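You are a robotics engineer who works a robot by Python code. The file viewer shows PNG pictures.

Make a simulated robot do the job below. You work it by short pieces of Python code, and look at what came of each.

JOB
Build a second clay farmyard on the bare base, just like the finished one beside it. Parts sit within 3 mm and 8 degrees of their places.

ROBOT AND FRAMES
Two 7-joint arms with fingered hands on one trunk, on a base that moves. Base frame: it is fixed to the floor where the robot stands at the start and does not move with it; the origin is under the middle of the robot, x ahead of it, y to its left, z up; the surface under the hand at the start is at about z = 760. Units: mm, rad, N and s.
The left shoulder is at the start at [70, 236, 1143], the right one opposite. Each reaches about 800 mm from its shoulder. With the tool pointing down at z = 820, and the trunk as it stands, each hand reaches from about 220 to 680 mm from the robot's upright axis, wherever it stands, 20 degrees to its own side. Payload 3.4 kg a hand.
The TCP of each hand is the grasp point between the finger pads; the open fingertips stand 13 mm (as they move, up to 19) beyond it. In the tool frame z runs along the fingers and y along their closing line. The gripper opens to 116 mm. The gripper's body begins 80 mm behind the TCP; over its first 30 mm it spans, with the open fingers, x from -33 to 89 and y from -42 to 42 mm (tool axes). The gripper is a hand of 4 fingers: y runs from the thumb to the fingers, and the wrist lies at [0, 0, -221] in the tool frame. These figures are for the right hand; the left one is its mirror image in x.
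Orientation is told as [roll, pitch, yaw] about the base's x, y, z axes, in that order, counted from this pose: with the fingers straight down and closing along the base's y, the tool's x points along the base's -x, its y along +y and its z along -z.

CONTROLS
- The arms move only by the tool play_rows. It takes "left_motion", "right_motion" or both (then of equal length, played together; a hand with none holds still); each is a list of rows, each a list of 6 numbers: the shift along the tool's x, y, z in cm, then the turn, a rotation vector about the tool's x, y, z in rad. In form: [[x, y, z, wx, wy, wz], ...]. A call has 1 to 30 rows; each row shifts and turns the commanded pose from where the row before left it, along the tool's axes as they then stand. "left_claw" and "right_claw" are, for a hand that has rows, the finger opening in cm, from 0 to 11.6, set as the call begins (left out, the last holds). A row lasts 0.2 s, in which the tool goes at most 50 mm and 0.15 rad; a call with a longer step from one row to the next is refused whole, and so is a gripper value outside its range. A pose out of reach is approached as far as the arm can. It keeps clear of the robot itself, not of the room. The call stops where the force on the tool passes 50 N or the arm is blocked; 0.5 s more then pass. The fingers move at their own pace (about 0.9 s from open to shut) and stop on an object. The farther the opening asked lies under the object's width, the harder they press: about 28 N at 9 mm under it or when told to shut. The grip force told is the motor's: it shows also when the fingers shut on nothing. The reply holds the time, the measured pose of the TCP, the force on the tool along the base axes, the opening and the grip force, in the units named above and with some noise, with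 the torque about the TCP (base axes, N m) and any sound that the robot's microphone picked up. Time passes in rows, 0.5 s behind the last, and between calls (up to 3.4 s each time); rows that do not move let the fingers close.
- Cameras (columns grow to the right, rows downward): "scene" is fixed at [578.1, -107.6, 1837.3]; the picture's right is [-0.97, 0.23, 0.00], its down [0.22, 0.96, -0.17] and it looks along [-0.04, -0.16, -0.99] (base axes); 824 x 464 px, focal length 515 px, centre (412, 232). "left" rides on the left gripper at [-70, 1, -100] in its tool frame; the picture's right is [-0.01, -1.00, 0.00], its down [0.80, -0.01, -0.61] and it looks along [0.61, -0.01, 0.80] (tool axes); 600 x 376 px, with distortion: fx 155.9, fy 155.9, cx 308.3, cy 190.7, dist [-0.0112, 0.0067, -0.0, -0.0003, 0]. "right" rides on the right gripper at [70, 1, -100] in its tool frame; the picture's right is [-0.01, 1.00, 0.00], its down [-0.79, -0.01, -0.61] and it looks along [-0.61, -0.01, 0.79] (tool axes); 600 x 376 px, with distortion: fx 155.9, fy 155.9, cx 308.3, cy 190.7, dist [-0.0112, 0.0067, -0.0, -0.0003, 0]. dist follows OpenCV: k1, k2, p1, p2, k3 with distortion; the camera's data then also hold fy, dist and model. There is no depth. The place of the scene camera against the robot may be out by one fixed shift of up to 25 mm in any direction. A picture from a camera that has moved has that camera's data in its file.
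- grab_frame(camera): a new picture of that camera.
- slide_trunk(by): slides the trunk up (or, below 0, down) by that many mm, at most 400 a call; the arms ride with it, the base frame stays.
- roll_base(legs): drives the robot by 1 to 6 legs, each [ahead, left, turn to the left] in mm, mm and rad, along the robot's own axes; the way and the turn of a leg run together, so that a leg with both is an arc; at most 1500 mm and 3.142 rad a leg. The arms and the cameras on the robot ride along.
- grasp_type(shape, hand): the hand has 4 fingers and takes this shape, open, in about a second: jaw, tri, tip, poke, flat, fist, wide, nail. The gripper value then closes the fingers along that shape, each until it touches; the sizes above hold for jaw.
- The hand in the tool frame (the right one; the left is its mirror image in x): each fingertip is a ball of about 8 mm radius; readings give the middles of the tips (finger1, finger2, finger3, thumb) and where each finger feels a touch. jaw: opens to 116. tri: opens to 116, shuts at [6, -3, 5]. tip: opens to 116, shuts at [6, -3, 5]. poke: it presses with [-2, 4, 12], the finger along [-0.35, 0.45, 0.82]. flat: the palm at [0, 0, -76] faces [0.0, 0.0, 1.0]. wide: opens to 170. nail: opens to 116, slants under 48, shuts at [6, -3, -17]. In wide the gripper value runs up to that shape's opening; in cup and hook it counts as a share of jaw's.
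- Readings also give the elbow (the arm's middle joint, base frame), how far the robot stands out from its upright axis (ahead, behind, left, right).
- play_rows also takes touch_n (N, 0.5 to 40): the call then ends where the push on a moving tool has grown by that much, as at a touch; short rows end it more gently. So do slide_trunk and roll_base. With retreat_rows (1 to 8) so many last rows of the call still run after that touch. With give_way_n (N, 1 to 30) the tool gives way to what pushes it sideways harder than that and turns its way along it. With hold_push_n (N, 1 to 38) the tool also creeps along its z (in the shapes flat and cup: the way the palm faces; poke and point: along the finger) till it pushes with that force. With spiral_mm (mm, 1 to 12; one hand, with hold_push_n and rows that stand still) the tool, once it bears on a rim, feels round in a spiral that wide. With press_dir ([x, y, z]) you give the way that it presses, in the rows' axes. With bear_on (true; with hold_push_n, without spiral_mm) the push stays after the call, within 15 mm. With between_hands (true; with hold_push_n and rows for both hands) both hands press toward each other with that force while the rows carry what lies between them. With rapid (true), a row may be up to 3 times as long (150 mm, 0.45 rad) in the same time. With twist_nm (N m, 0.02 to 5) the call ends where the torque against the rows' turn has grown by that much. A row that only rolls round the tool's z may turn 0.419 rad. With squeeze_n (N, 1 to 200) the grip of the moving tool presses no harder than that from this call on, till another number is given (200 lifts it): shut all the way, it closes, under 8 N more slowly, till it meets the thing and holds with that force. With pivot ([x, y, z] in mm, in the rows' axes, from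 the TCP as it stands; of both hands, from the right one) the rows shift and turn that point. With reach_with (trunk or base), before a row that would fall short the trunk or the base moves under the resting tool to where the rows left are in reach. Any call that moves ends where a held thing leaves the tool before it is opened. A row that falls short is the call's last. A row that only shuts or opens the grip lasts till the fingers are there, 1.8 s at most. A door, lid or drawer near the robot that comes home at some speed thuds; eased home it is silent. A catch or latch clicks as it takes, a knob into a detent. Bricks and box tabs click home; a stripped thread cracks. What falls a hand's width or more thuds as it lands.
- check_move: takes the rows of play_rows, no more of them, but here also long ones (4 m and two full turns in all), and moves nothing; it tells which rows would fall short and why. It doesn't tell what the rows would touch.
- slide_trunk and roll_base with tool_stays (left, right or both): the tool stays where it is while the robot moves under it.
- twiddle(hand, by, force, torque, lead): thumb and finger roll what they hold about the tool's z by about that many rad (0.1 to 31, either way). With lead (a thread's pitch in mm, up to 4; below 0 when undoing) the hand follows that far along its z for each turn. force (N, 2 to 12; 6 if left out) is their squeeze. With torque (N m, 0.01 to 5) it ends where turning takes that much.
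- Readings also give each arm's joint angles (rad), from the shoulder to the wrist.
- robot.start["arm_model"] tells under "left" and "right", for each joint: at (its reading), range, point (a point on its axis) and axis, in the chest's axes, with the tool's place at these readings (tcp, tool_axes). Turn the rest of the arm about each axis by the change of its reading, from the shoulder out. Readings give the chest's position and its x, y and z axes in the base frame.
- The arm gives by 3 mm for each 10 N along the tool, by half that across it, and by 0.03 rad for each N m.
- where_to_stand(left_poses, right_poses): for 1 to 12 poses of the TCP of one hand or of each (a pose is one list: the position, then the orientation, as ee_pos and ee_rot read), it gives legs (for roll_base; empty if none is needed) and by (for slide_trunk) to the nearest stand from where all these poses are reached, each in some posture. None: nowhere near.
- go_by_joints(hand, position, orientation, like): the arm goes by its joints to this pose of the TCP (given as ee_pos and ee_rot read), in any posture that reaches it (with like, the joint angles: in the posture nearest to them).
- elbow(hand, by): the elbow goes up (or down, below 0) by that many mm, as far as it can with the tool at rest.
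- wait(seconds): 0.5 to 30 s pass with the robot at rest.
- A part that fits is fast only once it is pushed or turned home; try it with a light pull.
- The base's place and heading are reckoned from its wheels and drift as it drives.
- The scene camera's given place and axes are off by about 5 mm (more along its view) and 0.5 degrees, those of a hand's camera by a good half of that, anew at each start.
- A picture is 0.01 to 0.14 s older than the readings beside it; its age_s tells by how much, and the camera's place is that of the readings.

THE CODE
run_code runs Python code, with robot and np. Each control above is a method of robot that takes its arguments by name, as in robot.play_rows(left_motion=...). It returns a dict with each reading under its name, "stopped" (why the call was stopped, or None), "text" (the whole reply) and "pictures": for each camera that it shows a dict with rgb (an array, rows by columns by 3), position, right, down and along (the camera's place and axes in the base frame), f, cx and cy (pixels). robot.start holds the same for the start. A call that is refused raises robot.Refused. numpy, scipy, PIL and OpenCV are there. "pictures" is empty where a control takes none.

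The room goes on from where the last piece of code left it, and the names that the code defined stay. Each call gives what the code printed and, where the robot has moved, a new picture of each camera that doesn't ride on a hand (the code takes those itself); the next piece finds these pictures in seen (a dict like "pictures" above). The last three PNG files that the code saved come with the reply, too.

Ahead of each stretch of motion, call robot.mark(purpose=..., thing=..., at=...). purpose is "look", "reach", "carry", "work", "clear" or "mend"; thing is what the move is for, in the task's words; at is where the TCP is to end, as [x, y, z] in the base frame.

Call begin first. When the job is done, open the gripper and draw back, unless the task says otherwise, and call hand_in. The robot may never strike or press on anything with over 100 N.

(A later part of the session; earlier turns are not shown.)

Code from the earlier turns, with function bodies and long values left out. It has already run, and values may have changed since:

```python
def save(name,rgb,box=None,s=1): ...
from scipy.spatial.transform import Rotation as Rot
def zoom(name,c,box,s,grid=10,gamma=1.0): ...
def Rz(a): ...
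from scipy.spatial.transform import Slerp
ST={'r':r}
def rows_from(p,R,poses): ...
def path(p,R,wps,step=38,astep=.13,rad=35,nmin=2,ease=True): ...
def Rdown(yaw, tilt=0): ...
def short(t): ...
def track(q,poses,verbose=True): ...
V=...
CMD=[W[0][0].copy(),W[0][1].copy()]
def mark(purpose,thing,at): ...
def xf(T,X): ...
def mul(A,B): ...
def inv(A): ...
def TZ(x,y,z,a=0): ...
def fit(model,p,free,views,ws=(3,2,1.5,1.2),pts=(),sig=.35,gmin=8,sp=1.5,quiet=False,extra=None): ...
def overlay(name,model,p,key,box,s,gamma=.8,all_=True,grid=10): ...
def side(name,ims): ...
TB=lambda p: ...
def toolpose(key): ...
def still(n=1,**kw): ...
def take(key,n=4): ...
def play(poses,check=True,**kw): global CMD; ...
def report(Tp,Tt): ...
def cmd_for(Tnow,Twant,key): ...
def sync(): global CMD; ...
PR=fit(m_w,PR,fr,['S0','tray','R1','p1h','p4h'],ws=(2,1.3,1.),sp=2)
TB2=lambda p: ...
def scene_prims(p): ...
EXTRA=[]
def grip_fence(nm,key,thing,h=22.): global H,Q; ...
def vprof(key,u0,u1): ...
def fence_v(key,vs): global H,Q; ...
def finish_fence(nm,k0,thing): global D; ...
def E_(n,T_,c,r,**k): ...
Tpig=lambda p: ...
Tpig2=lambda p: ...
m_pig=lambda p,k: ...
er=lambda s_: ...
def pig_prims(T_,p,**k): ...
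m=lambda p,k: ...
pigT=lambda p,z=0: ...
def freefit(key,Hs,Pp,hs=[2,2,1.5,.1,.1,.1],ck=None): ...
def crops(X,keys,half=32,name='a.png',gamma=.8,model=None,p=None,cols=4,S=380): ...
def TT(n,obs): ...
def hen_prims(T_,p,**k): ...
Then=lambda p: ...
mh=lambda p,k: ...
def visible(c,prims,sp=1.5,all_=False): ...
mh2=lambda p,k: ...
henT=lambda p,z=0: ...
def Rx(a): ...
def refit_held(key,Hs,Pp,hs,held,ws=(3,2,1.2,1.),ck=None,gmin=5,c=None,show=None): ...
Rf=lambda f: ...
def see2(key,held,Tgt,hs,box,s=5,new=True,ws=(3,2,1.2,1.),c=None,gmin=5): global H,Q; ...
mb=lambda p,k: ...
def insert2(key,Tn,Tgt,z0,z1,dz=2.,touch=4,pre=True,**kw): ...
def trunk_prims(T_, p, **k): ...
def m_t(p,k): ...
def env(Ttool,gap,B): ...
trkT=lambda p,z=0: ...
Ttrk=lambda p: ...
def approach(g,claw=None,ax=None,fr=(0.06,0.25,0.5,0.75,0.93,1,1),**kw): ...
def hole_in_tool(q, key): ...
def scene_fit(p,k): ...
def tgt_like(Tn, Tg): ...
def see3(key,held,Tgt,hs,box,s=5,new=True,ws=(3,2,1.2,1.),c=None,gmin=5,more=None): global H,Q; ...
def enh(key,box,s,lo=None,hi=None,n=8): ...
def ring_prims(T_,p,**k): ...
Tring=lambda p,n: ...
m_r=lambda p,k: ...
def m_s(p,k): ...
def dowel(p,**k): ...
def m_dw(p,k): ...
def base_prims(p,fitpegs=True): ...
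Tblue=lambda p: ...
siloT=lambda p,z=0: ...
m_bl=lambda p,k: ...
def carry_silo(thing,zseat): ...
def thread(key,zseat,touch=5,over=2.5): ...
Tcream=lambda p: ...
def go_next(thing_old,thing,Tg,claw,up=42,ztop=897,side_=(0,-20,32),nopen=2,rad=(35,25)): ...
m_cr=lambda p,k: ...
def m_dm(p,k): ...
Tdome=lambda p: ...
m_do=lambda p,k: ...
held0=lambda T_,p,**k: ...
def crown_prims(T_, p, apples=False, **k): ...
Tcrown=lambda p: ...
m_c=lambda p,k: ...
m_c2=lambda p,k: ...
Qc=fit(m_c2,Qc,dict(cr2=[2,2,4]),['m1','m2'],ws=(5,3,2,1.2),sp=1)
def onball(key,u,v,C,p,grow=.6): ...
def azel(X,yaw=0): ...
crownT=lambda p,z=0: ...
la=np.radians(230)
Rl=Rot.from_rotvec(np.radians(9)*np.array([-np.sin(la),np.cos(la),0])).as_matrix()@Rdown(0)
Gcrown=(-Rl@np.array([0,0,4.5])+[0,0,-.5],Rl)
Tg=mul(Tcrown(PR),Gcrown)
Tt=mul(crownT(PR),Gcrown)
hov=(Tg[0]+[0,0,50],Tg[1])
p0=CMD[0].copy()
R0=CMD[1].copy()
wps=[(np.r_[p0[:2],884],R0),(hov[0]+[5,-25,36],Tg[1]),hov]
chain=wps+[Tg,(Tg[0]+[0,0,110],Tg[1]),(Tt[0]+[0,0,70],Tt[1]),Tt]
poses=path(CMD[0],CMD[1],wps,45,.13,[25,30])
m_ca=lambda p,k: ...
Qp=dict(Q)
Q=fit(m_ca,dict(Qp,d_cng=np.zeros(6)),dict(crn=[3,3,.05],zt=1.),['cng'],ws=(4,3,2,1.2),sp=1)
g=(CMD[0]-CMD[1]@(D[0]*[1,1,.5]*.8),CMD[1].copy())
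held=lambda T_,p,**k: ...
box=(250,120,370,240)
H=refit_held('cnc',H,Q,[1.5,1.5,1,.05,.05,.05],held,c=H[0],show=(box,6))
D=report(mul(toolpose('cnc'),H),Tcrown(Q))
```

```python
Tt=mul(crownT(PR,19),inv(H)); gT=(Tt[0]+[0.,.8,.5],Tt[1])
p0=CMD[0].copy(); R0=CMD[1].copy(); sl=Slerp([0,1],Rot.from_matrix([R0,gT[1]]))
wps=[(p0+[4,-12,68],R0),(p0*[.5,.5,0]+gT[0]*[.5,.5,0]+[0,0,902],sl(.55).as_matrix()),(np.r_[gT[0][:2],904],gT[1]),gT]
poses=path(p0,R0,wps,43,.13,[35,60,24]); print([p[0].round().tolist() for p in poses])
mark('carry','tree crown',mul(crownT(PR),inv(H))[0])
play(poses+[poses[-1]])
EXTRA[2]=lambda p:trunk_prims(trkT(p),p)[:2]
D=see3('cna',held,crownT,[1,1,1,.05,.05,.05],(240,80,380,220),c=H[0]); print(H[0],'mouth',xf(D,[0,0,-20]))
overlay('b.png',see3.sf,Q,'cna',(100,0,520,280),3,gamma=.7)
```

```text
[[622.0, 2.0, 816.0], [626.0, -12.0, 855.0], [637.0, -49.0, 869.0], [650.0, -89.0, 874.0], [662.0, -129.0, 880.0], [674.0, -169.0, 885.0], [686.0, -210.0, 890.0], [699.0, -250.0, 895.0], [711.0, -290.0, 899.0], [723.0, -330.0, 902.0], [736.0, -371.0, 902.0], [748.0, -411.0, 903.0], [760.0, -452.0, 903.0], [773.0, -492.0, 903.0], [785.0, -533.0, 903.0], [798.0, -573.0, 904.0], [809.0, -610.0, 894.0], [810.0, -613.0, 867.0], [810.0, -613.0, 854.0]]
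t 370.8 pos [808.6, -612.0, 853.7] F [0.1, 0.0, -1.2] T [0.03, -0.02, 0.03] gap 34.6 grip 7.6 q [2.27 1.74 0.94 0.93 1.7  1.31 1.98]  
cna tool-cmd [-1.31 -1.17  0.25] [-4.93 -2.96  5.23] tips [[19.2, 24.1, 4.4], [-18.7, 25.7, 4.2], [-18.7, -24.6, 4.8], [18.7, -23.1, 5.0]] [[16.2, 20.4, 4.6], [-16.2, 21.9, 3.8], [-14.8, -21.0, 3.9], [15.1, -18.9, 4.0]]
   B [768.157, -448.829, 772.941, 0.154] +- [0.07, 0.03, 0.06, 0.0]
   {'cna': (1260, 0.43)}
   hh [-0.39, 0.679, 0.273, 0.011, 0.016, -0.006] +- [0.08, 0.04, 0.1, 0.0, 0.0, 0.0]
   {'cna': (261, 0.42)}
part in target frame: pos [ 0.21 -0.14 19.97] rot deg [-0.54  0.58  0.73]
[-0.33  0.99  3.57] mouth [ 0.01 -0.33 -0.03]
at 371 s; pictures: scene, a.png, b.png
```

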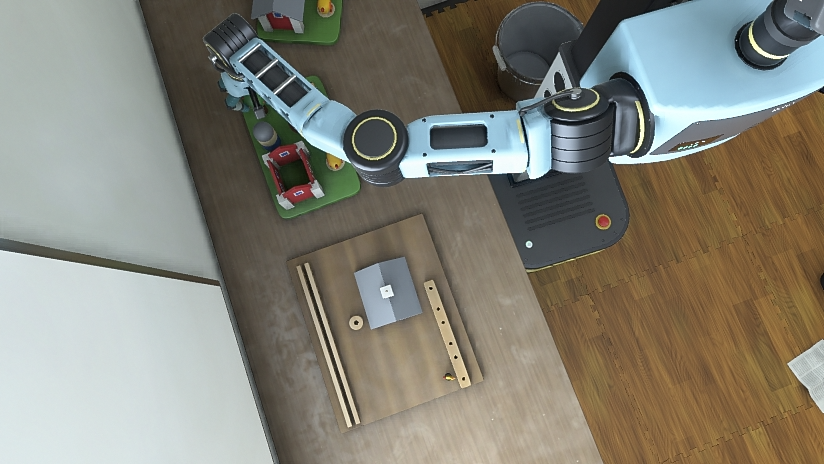

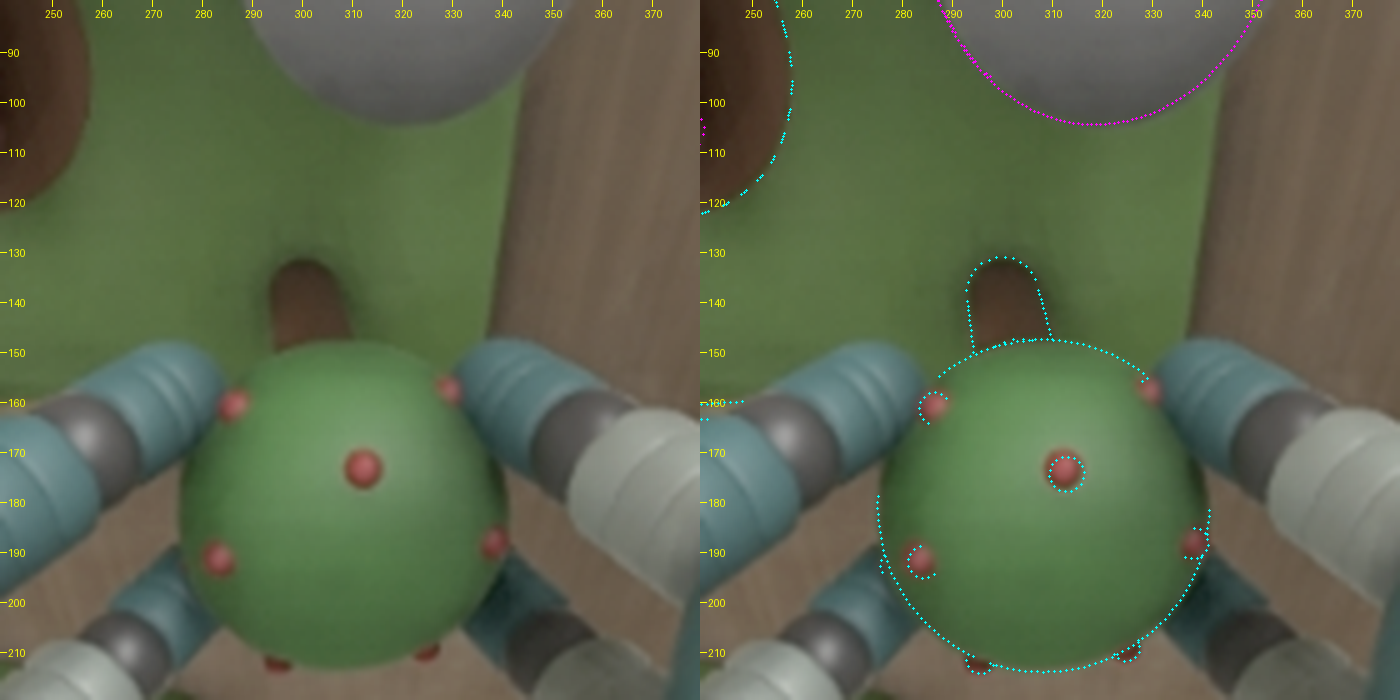

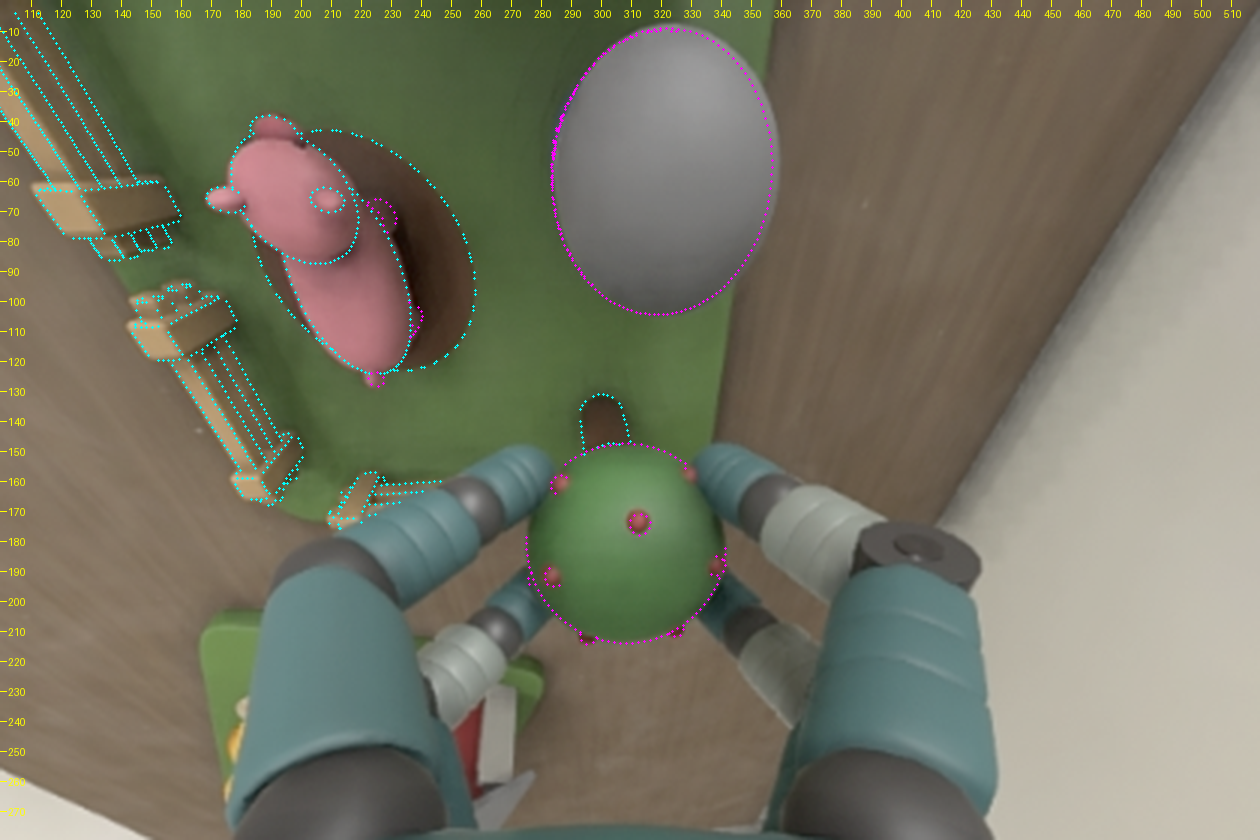

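```python
Tn=mul(toolpose('cna'),H); g=cmd_for(Tn,mul(crownT(Q,16),TZ(0,.1,0)),'cna')
zs=[16,16,14.5,13,11.5,10,8,6,4,2,.5,-1,-2.5,-4]
r=play([(g[0]+[0,0,z-16],g[1]) for z in zs],touch_n=6)
if r['stopped']: CMD[1]=g[1].copy(); sync()
D=see3('cnb',held,crownT,[1,1,1,.05,.05,.05],(240,80,380,220),c=H[0]); print(H[0],'mouth',xf(D,[0,0,-20]))
```

```text
t 374.3 pos [809.8, -612.0, 834.5] F [-0.3, 0.8, 1.7] T [0.01, 0.01, 0.01] gap 33.5 grip 7.7 q [2.31 1.75 0.96 0.91 1.67 1.24 2.  ] STOPPED stopped in row 14 (right hand): the force on the tool changed by as much as was asked; the commanded pose now lies on the row's line, as far along as the tool got {'stopped in row 14 (right hand)': "the force on the tool changed by as much as was asked; the commanded pose now lies on the row's line, as far along as the tool got"}
   sync [-0.14  0.46  3.76]
cnb tool-cmd [-0.99 -1.14  0.45] [-0.86 -1.49  7.96] tips [[19.2, 24.1, 4.4], [-19.2, 26.1, 4.0], [-18.7, -24.6, 4.8], [18.9, -23.7, 5.3]] [[16.2, 19.7, 5.0], [-16.0, 21.0, 3.9], [-15.3, -21.2, 4.2], [14.8, -18.0, 4.0]]
   B [767.758, -448.904, 772.335, 0.152] +- [0.07, 0.03, 0.05, 0.0]
   {'cnb': (1445, 0.48)}
   hh [0.062, -0.364, -0.162, -0.007, -0.005, 0.025] +- [0.09, 0.04, 0.11, 0.0, 0.0, 0.0]
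   {'cnb': (258, 0.43)}
part in target frame: pos [-0.58  0.74  0.67] rot deg [ 0.53  0.16 -1.13]
[-0.27  0.62  3.41] mouth [ -0.64   0.92 -19.33]
at 374 s; pictures: scene, a.png
```

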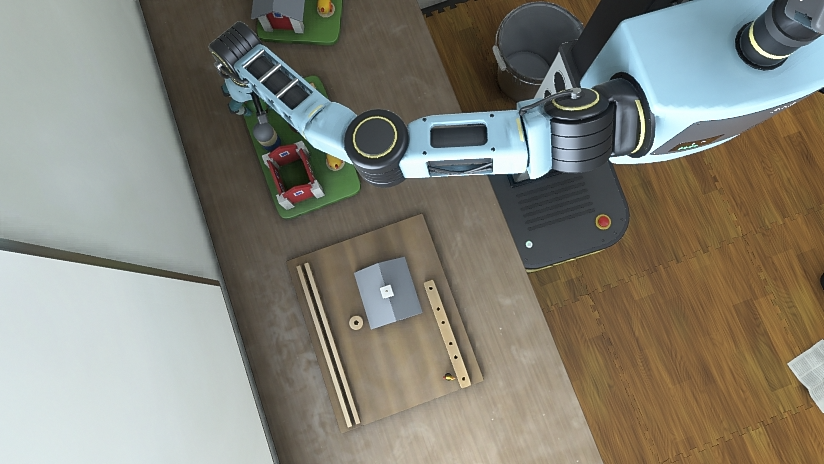

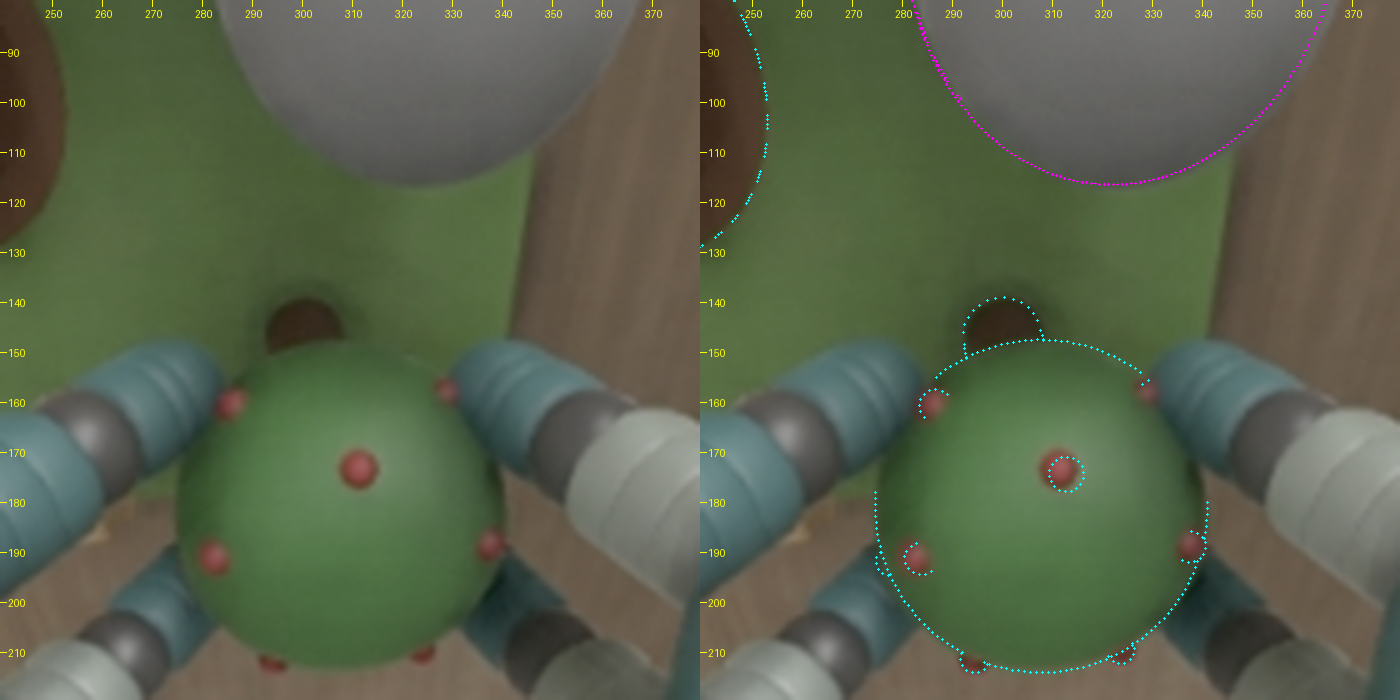

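```python
mark('work','tree crown',CMD[0]-[0,0,1])
pd=(CMD[1].T@np.array([0,0,-1.])).tolist()
r=still(5,hold_push_n=10,press_dir=pd); print(r['text'][-300:]); sync()
D=see3('cnp',held,crownT,[1,1,1,.05,.05,.05],(240,80,380,220),c=H[0]); print(H[0])
```

```text
t 375.5 pos [809.7, -611.9, 834.0] F [0.25, 0.04, 6.19] T [0.03, 0.0, 0.01] gap 33.4 grip 8.1 q [2.31 1.76 0.96 0.9  1.67 1.24 2.  ]  
 about the tool's z of: [0.873, -4.887]
trunk travel left (down, up): [-648.0, 292.0]
robot x, y, heading: [86.1, -404.7, 1.647]
stands out: [646.0, 293.0, 362.0, 764.0]
chest position: [85.0, -401.7, 1141.8]
chest axes: [[-0.0754, 0.9971, -0.0016], [-0.9972, -0.0754, 0.0004], [0.0002, 0.0017, 1.0]]
   sync [ 0.    0.25 -4.25]
cnp tool-cmd [-0.42 -1.82  4.58] [-2.73 -2.99  9.69] tips [[19.2, 24.1, 4.4], [-19.2, 26.1, 4.0], [-18.7, -24.6, 4.8], [18.9, -23.7, 5.3]] [[15.7, 20.0, 3.6], [-16.3, 21.1, 4.4], [-14.8, -20.8, 3.2], [15.1, -18.8, 3.7]]
   B [769.065, -448.501, 773.553, 0.151] +- [0.06, 0.03, 0.05, 0.0]
   {'cnp': (1383, 0.46)}
   hh [-0.078, -0.084, -0.381, 0.001, -0.003, -0.014] +- [0.09, 0.04, 0.11, 0.0, 0.0, 0.0]
   {'cnp': (257, 0.44)}
part in target frame: pos [ 0.15 -0.07 -0.3 ] rot deg [ 0.46 -0.24 -0.23]
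[-0.35  0.54  3.03]
at 376 s; pictures: scene, a.png
```

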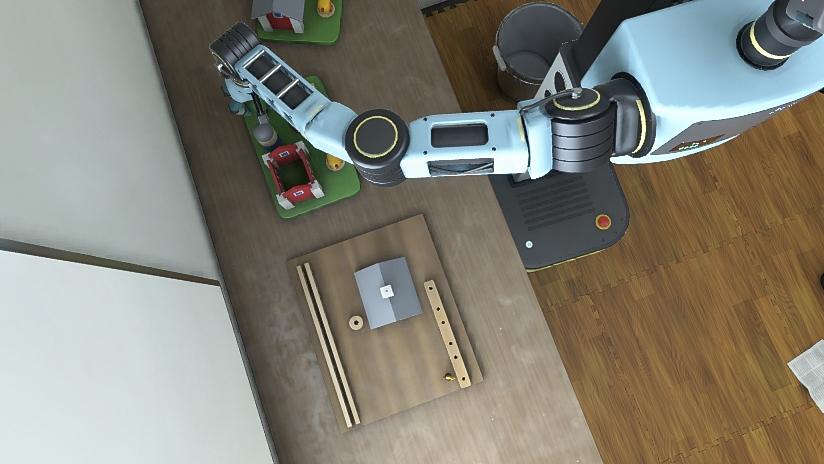

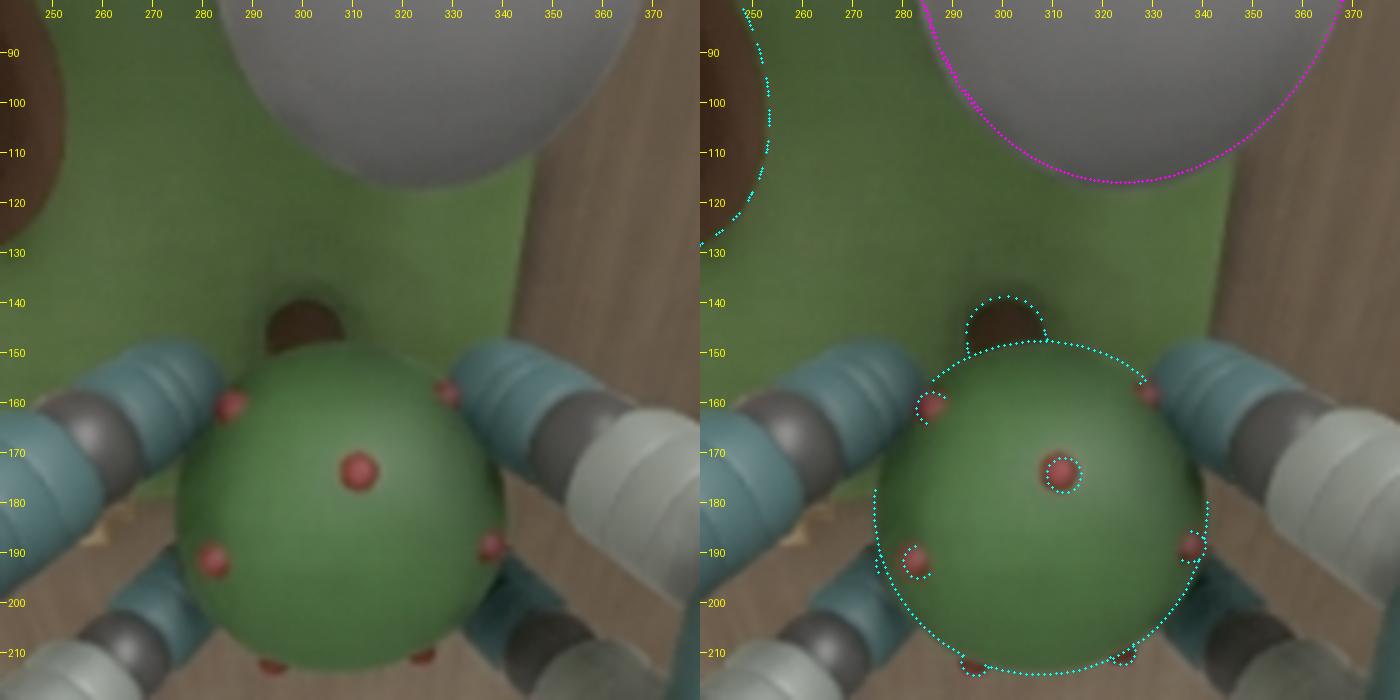

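```python
mark('work','tree crown',CMD[0]+[0,0,9])
c0=CMD[0].copy()
r=play([(c0+[0,0,d],CMD[1]) for d in(3,6,8.5,8.5,8.5)],check=False)
D=see3('cnq',held,crownT,[1,1,1,.05,.05,.05],(240,80,380,220),c=H[0]); print(H[0])
```

```text
t 377.1 pos [811.6, -612.7, 838.4] F [0.11, 0.07, -1.24] T [0.03, -0.02, 0.02] gap 33.7 grip 8.2 q [2.3  1.75 0.96 0.91 1.68 1.25 2.  ]  {'heard': 'pop'}
cnq tool-cmd [ 0.2  -1.05  0.19] [-1.13 -0.39  6.56] tips [[19.2, 24.1, 4.4], [-19.2, 26.1, 4.0], [-18.7, -24.6, 4.8], [18.6, -23.7, 4.1]] [[16.0, 20.2, 4.5], [-15.3, 20.6, 4.2], [-14.9, -21.1, 4.9], [15.7, -19.1, 4.6]]
   B [767.841, -448.371, 773.297, 0.154] +- [0.07, 0.02, 0.05, 0.0]
   {'cnq': (1427, 0.46)}
   hh [0.257, -0.0, 0.324, -0.017, 0.006, -0.005] +- [0.09, 0.04, 0.11, 0.0, 0.0, 0.0]
   {'cnq': (247, 0.4)}
part in target frame: pos [-0.39  1.46  3.72] rot deg [ 1.24  0.18 -0.1 ]
[-0.09  0.54  3.35]
at 377 s; pictures: scene, a.png
```

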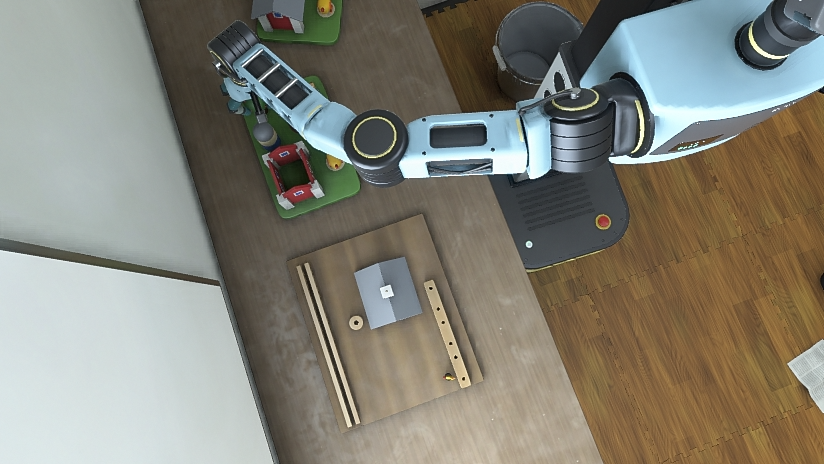

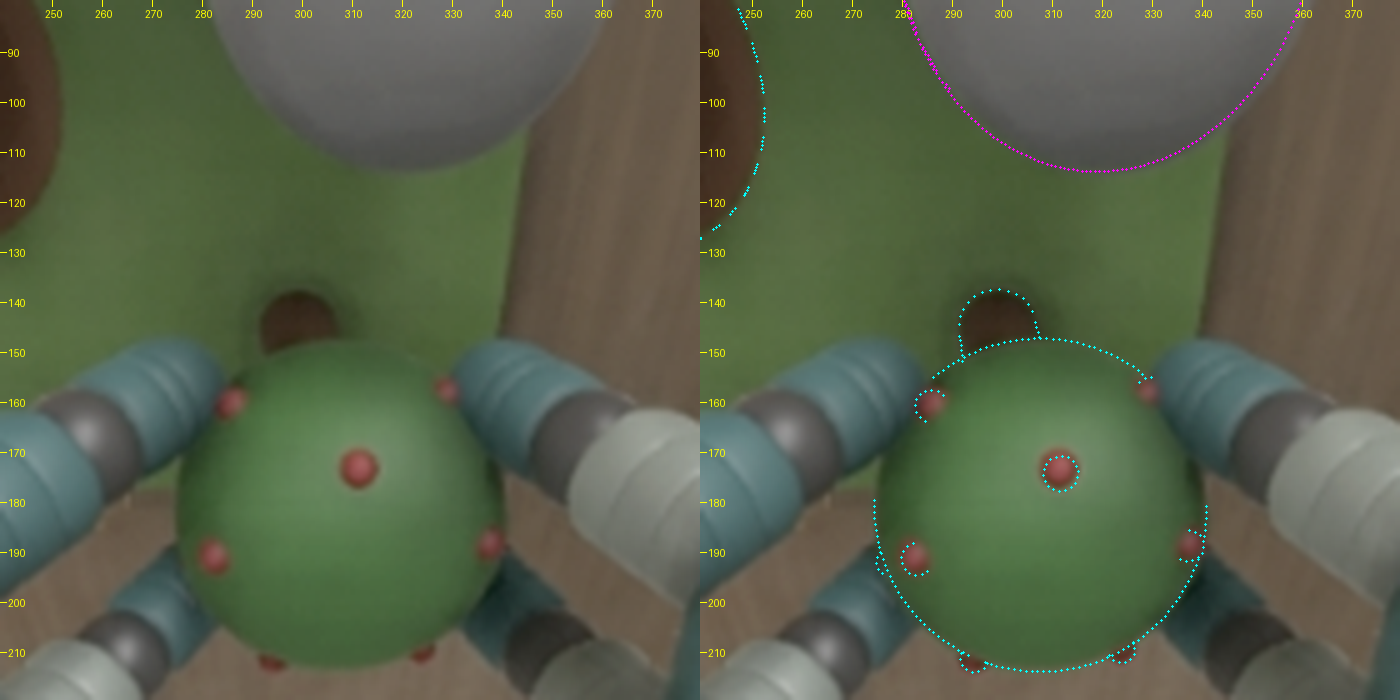

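```python
mark('work','tree crown',CMD[0]+[0,0,16])
c0=CMD[0].copy(); lat=-Rz(crownT(Q)[1][0,0]*0+np.arctan2(crownT(Q)[1][1,0],crownT(Q)[1][0,0]))@np.array([-.2,.8,0])
r=play([(c0+lat*min(1,d/6)+[0,0,d],CMD[1]) for d in(3,8,13,16,16)],check=False)
D=see3('cnr',held,crownT,[1,1,1,.05,.05,.05],(240,80,380,220),c=H[0]); print(H[0],'mouth',xf(D,[0,0,-20]))
Qx=fit(lambda p,k:trunk_prims(mul(trkT(p),TZ(*p['tx'])),p)[:2]+held(mul(toolpose('cnr'),H),p,fit=False),dict(Q,tx=np.zeros(3)),dict(tx=[.5,.5,3]),['cnr'],ws=(3,2,1.2),sp=.7,gmin=4)
```

```text
t 378.3 pos [809.5, -613.1, 853.7] F [-0.1, 1.4, -1.2] T [0.0, 0.0, -0.03] gap 33.7 grip 7.9 q [2.28 1.72 0.95 0.95 1.68 1.28 1.98]  
cnr tool-cmd [-0.99 -1.22 -1.09] [-0.02 -0.46  7.15] tips [[19.2, 24.1, 4.4], [-19.2, 26.1, 4.0], [-18.7, -24.6, 4.8], [18.6, -23.7, 4.1]] [[16.2, 20.5, 4.2], [-16.2, 21.3, 4.4], [-15.7, -21.1, 4.5], [16.9, -18.9, 3.8]]
   B [767.509, -448.736, 772.334, 0.155] +- [0.07, 0.03, 0.06, 0.0]
   {'cnr': (1313, 0.45)}
   hh [-0.053, 0.01, 0.077, -0.005, 0.0, -0.003] +- [0.08, 0.04, 0.1, 0.0, 0.0, 0.0]
   {'cnr': (265, 0.41)}
part in target frame: pos [-0.43 -0.26 19.33] rot deg [1.52 0.25 0.08]
[-0.14  0.55  3.43] mouth [-0.52  0.27 -0.66]
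   tx [0.227, -0.28, -0.686] +- [0.09, 0.37, 0.81]
   {'cnr': (66, 0.21)}
at 378 s; pictures: scene, a.png
```

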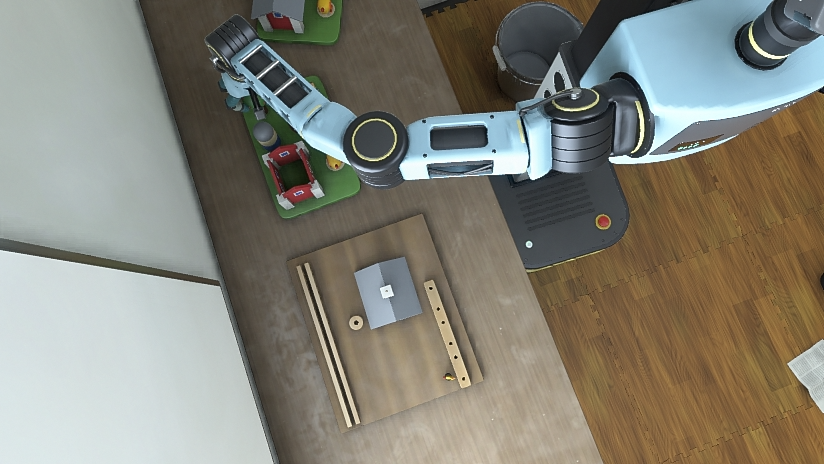

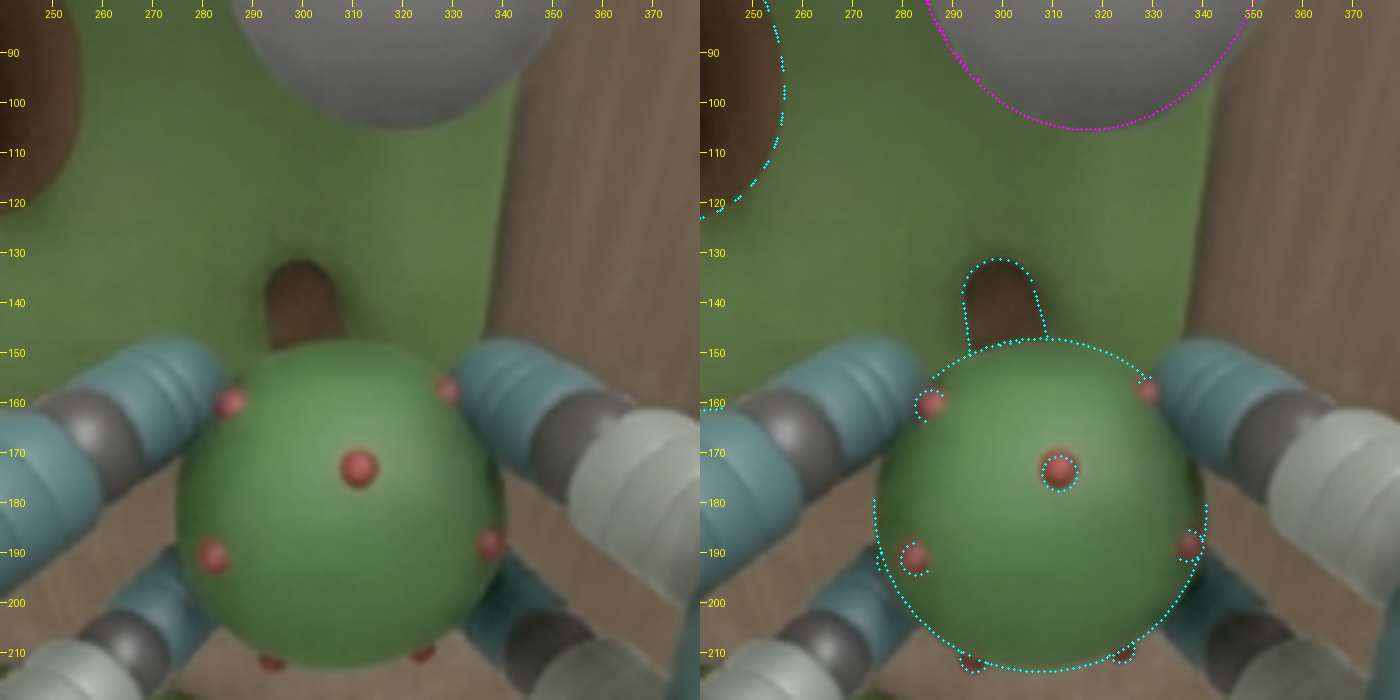

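```python
Tn=mul(toolpose('cnr'),H); g=cmd_for(Tn,mul(crownT(Q,16),(np.array([-.15,0,0]),Rx(np.radians(.7)))),'cnr')
zs=[16,14.5,13,11.5,10,8,6,4,2,.5,-1,-2.5,-4,-5.5]
mark('work','tree crown',g[0]-[0,0,16])
r=play([(g[0]+[0,0,z-16],g[1]) for z in zs],touch_n=7)
if r['stopped']: CMD[1]=g[1].copy(); sync()
D=see3('cns',held,crownT,[1,1,1,.05,.05,.05],(240,80,380,220),c=H[0]); print(H[0],'mouth',xf(D,[0,0,-20]))
```

```text
t 381.7 pos [809.7, -613.0, 834.1] F [-0.7, 0.5, 2.8] T [0.04, 0.02, 0.0] gap 34.1 grip 8.1 q [2.3  1.75 0.96 0.9  1.66 1.24 2.01] STOPPED stopped in row 14 (right hand): the force on the tool changed by as much as was asked; the commanded pose now lies on the row's line, as far along as the tool got {'heard': 'snap', 'stopped in row 14 (right hand)': "the force on the tool changed by as much as was asked; the commanded pose now lies on the row's line, as far along as the tool got"}
   sync [ 0.38 -0.24  4.74]
cns tool-cmd [-1.53 -1.51 -0.15] [-2.01 -4.36  9.33] tips [[19.2, 24.1, 4.4], [-19.2, 26.1, 4.0], [-18.7, -24.6, 4.8], [18.9, -23.2, 3.9]] [[15.5, 19.9, 4.1], [-16.3, 20.9, 4.3], [-15.5, -20.7, 3.9], [16.0, -19.0, 4.0]]
   B [768.283, -448.273, 772.975, 0.152] +- [0.06, 0.03, 0.05, 0.0]
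   {'cns': (1433, 0.48)}
   hh [-0.039, 0.205, -0.225, 0.008, 0.011, 0.004] +- [0.09, 0.04, 0.11, 0.0, 0.0, 0.0]
   {'cns': (260, 0.45)}
part in target frame: pos [ 0.66 -0.43 -0.22] rot deg [0.45 0.48 0.06]
[-0.18  0.75  3.21] mouth [  0.49  -0.27 -20.22]
at 382 s; pictures: scene, a.png
```

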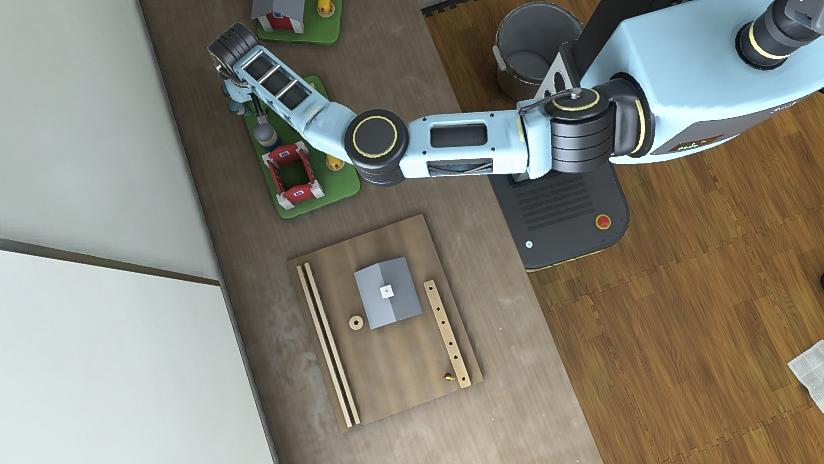

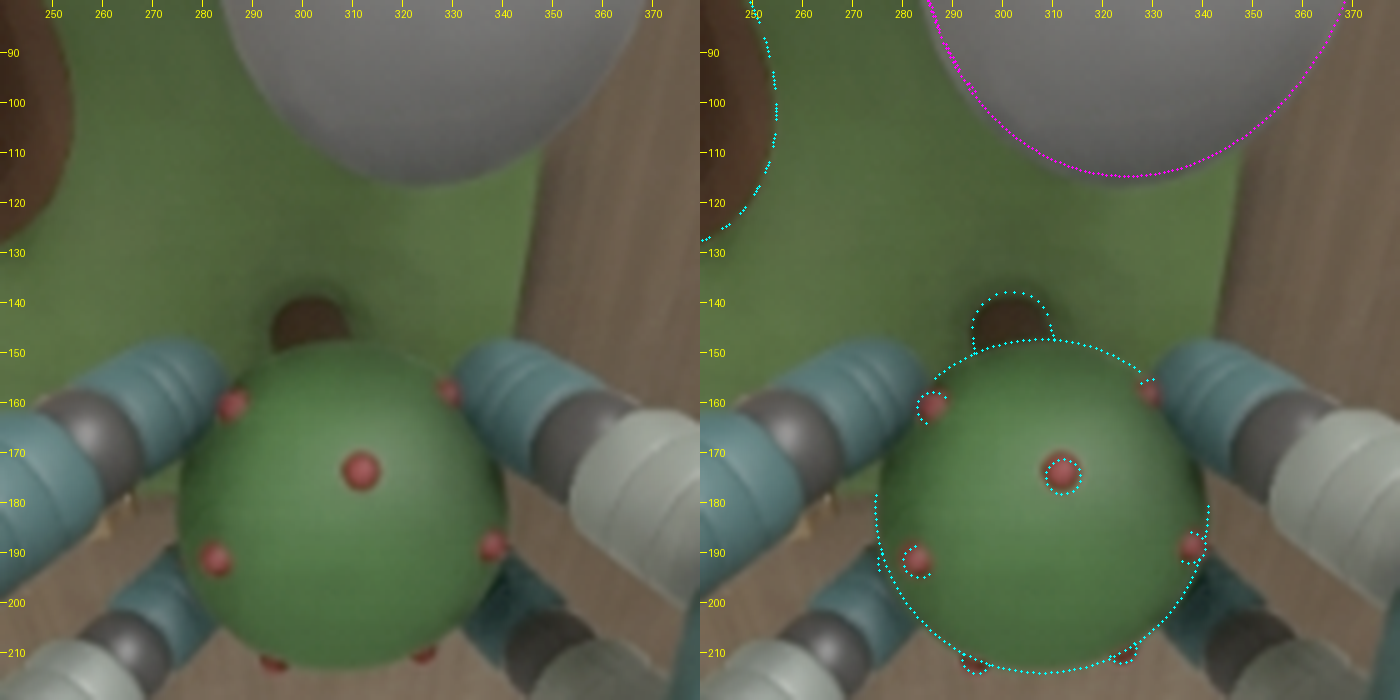

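```python
mark('work','tree crown',CMD[0]+[0,0,4])
c0=CMD[0].copy()
r=play([(c0+[0,0,d],CMD[1]) for d in(1.5,3,4.3,4.3,4.3)],check=False)
D=see3('cnt',held,crownT,[1,1,1,.05,.05,.05],(240,80,380,220),c=H[0]); print(H[0])
```

```text
t 382.8 pos [811.4, -613.2, 837.4] F [-0.52, 0.14, -0.72] T [-0.01, -0.02, 0.03] gap 34.1 grip 8.0 q [2.3  1.75 0.96 0.9  1.66 1.25 2.01]  {'heard': 'pop'}
cnt tool-cmd [-2.17 -0.74  0.29] [-1.99 -1.89  7.81] tips [[19.2, 24.1, 4.4], [-19.2, 26.1, 4.0], [-18.7, -24.6, 4.8], [18.9, -23.2, 3.9]] [[16.3, 20.4, 3.9], [-16.0, 20.7, 4.3], [-14.8, -21.1, 3.9], [16.0, -19.8, 3.4]]
   B [766.653, -448.907, 773.343, 0.15] +- [0.07, 0.03, 0.05, 0.0]
   {'cnt': (1398, 0.61)}
   hh [0.013, -0.003, 0.209, 0.005, -0.006, 0.003] +- [0.09, 0.05, 0.11, 0.0, 0.0, 0.0]
   {'cnt': (249, 0.5)}
part in target frame: pos [-0.61  1.15  3.94] rot deg [ 0.05  0.19 -0.17]
[-0.17  0.75  3.42]
at 383 s; pictures: scene, a.png
```

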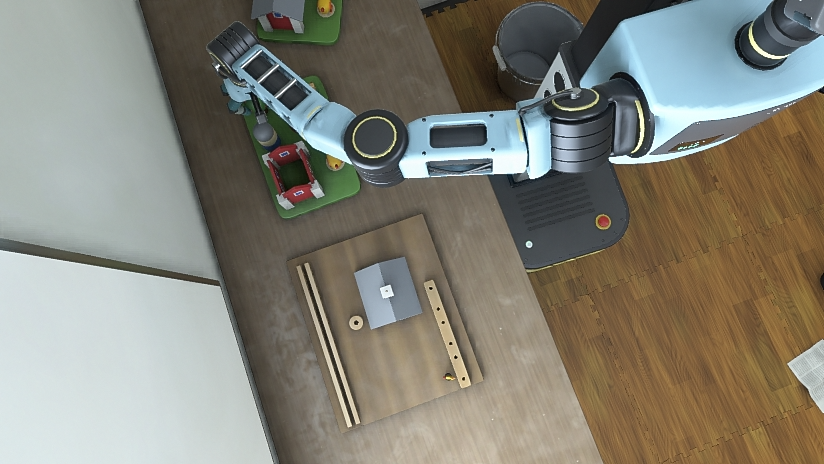

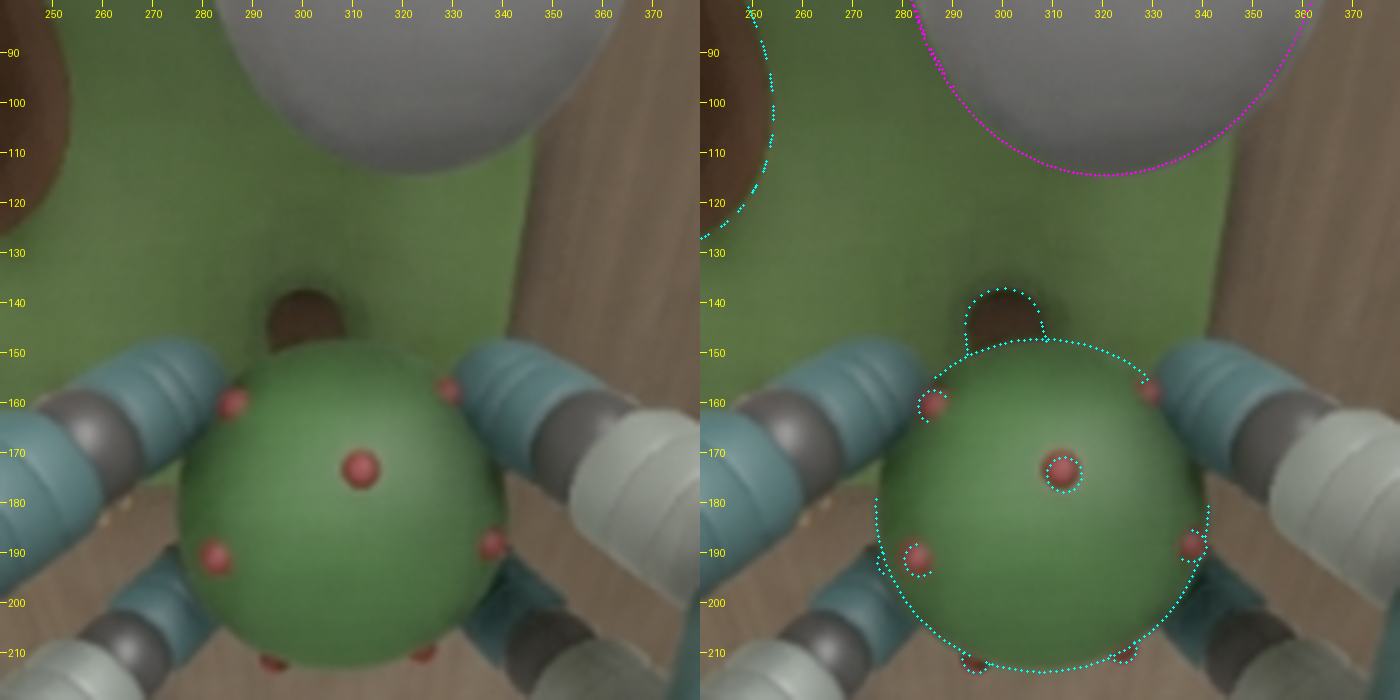

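```python
mark('work','tree crown',CMD[0]+[0,0,16])
c0=CMD[0].copy(); lat=-crownT(Q)[1]@np.array([-.2,.4,0])
r=play([(c0+lat*min(1,d/6)+[0,0,d],CMD[1]) for d in(3,8,13,16,16)],check=False)
D=see3('cnu',held,crownT,[1,1,1,.05,.05,.05],(240,80,380,220),c=H[0]); print(H[0],'mouth',xf(D,[0,0,-20]))
Qx=fit(lambda p,k:trunk_prims(mul(trkT(p),TZ(*p['tx'])),p)[:2]+held(mul(toolpose('cnu'),H),p,fit=False),dict(Q,tx=np.zeros(3)),dict(tx=[.5,.5,3]),['cnu'],ws=(3,2,1.2),sp=.7,gmin=4)
```

```text
t 384.0 pos [809.0, -613.2, 854.3] F [0.2, -0.3, -0.6] T [0.01, 0.0, -0.01] gap 34.1 grip 7.9 q [2.27 1.72 0.96 0.94 1.67 1.29 1.99]  
cnu tool-cmd [-2.38 -1.49 -0.82] [-2.13 -5.27  8.09] tips [[19.2, 24.1, 4.4], [-19.2, 26.1, 4.0], [-18.7, -24.6, 4.8], [18.9, -23.2, 3.9]] [[16.5, 19.7, 4.1], [-15.7, 21.4, 3.5], [-14.5, -20.7, 3.7], [16.8, -19.0, 3.8]]
   B [768.027, -449.086, 772.588, 0.15] +- [0.07, 0.03, 0.06, 0.0]
   {'cnu': (1364, 0.51)}
   hh [0.019, 0.006, -0.015, 0.001, 0.003, -0.001] +- [0.08, 0.04, 0.1, 0.0, 0.0, 0.0]
   {'cnu': (260, 0.45)}
part in target frame: pos [-0.09 -0.83 19.6 ] rot deg [ 0.16  0.3  -0.1 ]
[-0.15  0.76  3.4 ] mouth [-0.2  -0.78 -0.4 ]
   tx [0.211, 0.448, 0.854] +- [0.09, 0.36, 0.78]
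   {'cnu': (76, 0.2)}
at 384 s; pictures: scene, a.png
```

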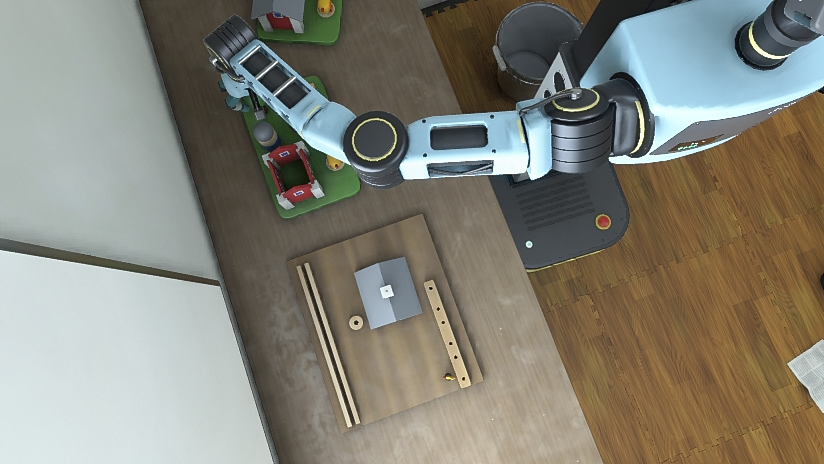

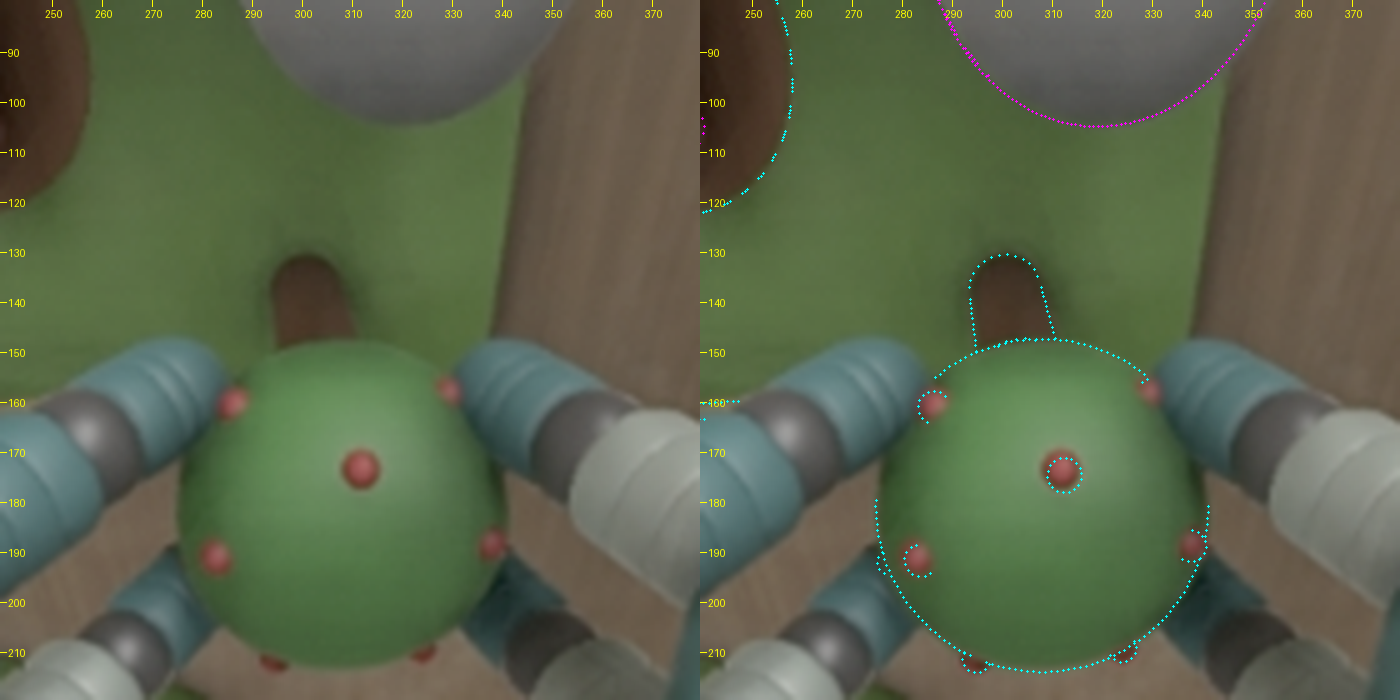

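```python
Tn=mul(toolpose('cnu'),H); g=cmd_for(Tn,mul(crownT(Q,16),(np.array([-.1,0,0]),Rx(np.radians(.2)))),'cnu')
zs=[16,14.5,13,11.5,10,8,6,4,2,.5,-1,-2.5,-4,-5.5,-7,-8]
mark('work','tree crown',g[0]-[0,0,16])
r=play([(g[0]+[0,0,z-16],g[1]) for z in zs],touch_n=10)
if r['stopped']: CMD[1]=g[1].copy(); sync()
D=see3('cnv',held,crownT,[1,1,1,.05,.05,.05],(240,80,380,220),c=H[0]); print(H[0],'mouth',xf(D,[0,0,-20]))
```

```text
t 387.5 pos [810.5, -612.7, 834.6] F [-1.4, 0.4, 2.4] T [0.02, -0.01, 0.01] gap 34.9 grip 8.0 q [2.3  1.75 0.97 0.89 1.64 1.23 2.02] STOPPED stopped in row 15 (right hand): the force on the tool changed by as much as was asked; the commanded pose now lies on the row's line, as far along as the tool got {'heard': 'snap', 'stopped in row 15 (right hand)': "the force on the tool changed by as much as was asked; the commanded pose now lies on the row's line, as far along as the tool got"}
   sync [ 0.01 -0.24  6.85]
cnv tool-cmd [-1.14 -0.46  0.66] [-6.64  2.5   6.81] tips [[19.3, 25.9, 3.6], [-19.1, 25.6, 4.1], [-18.7, -24.6, 4.8], [18.9, -23.2, 3.9]] [[16.2, 19.7, 4.1], [-15.7, 22.0, 4.8], [-14.6, -20.4, 3.4], [14.7, -19.2, 3.8]]
   B [767.864, -448.782, 772.759, 0.154] +- [0.07, 0.02, 0.05, 0.0]
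   {'cnv': (1512, 0.49)}
   hh [-0.342, 0.374, -0.05, 0.01, 0.003, 0.002] +- [0.09, 0.04, 0.11, 0.0, 0.0, 0.0]
   {'cnv': (269, 0.52)}
part in target frame: pos [0.04 1.   0.29] rot deg [-0.86 -0.01 -0.5 ]
[-0.49  1.13  3.35] mouth [  0.04   0.7  -19.71]
at 388 s; pictures: scene, a.png
```

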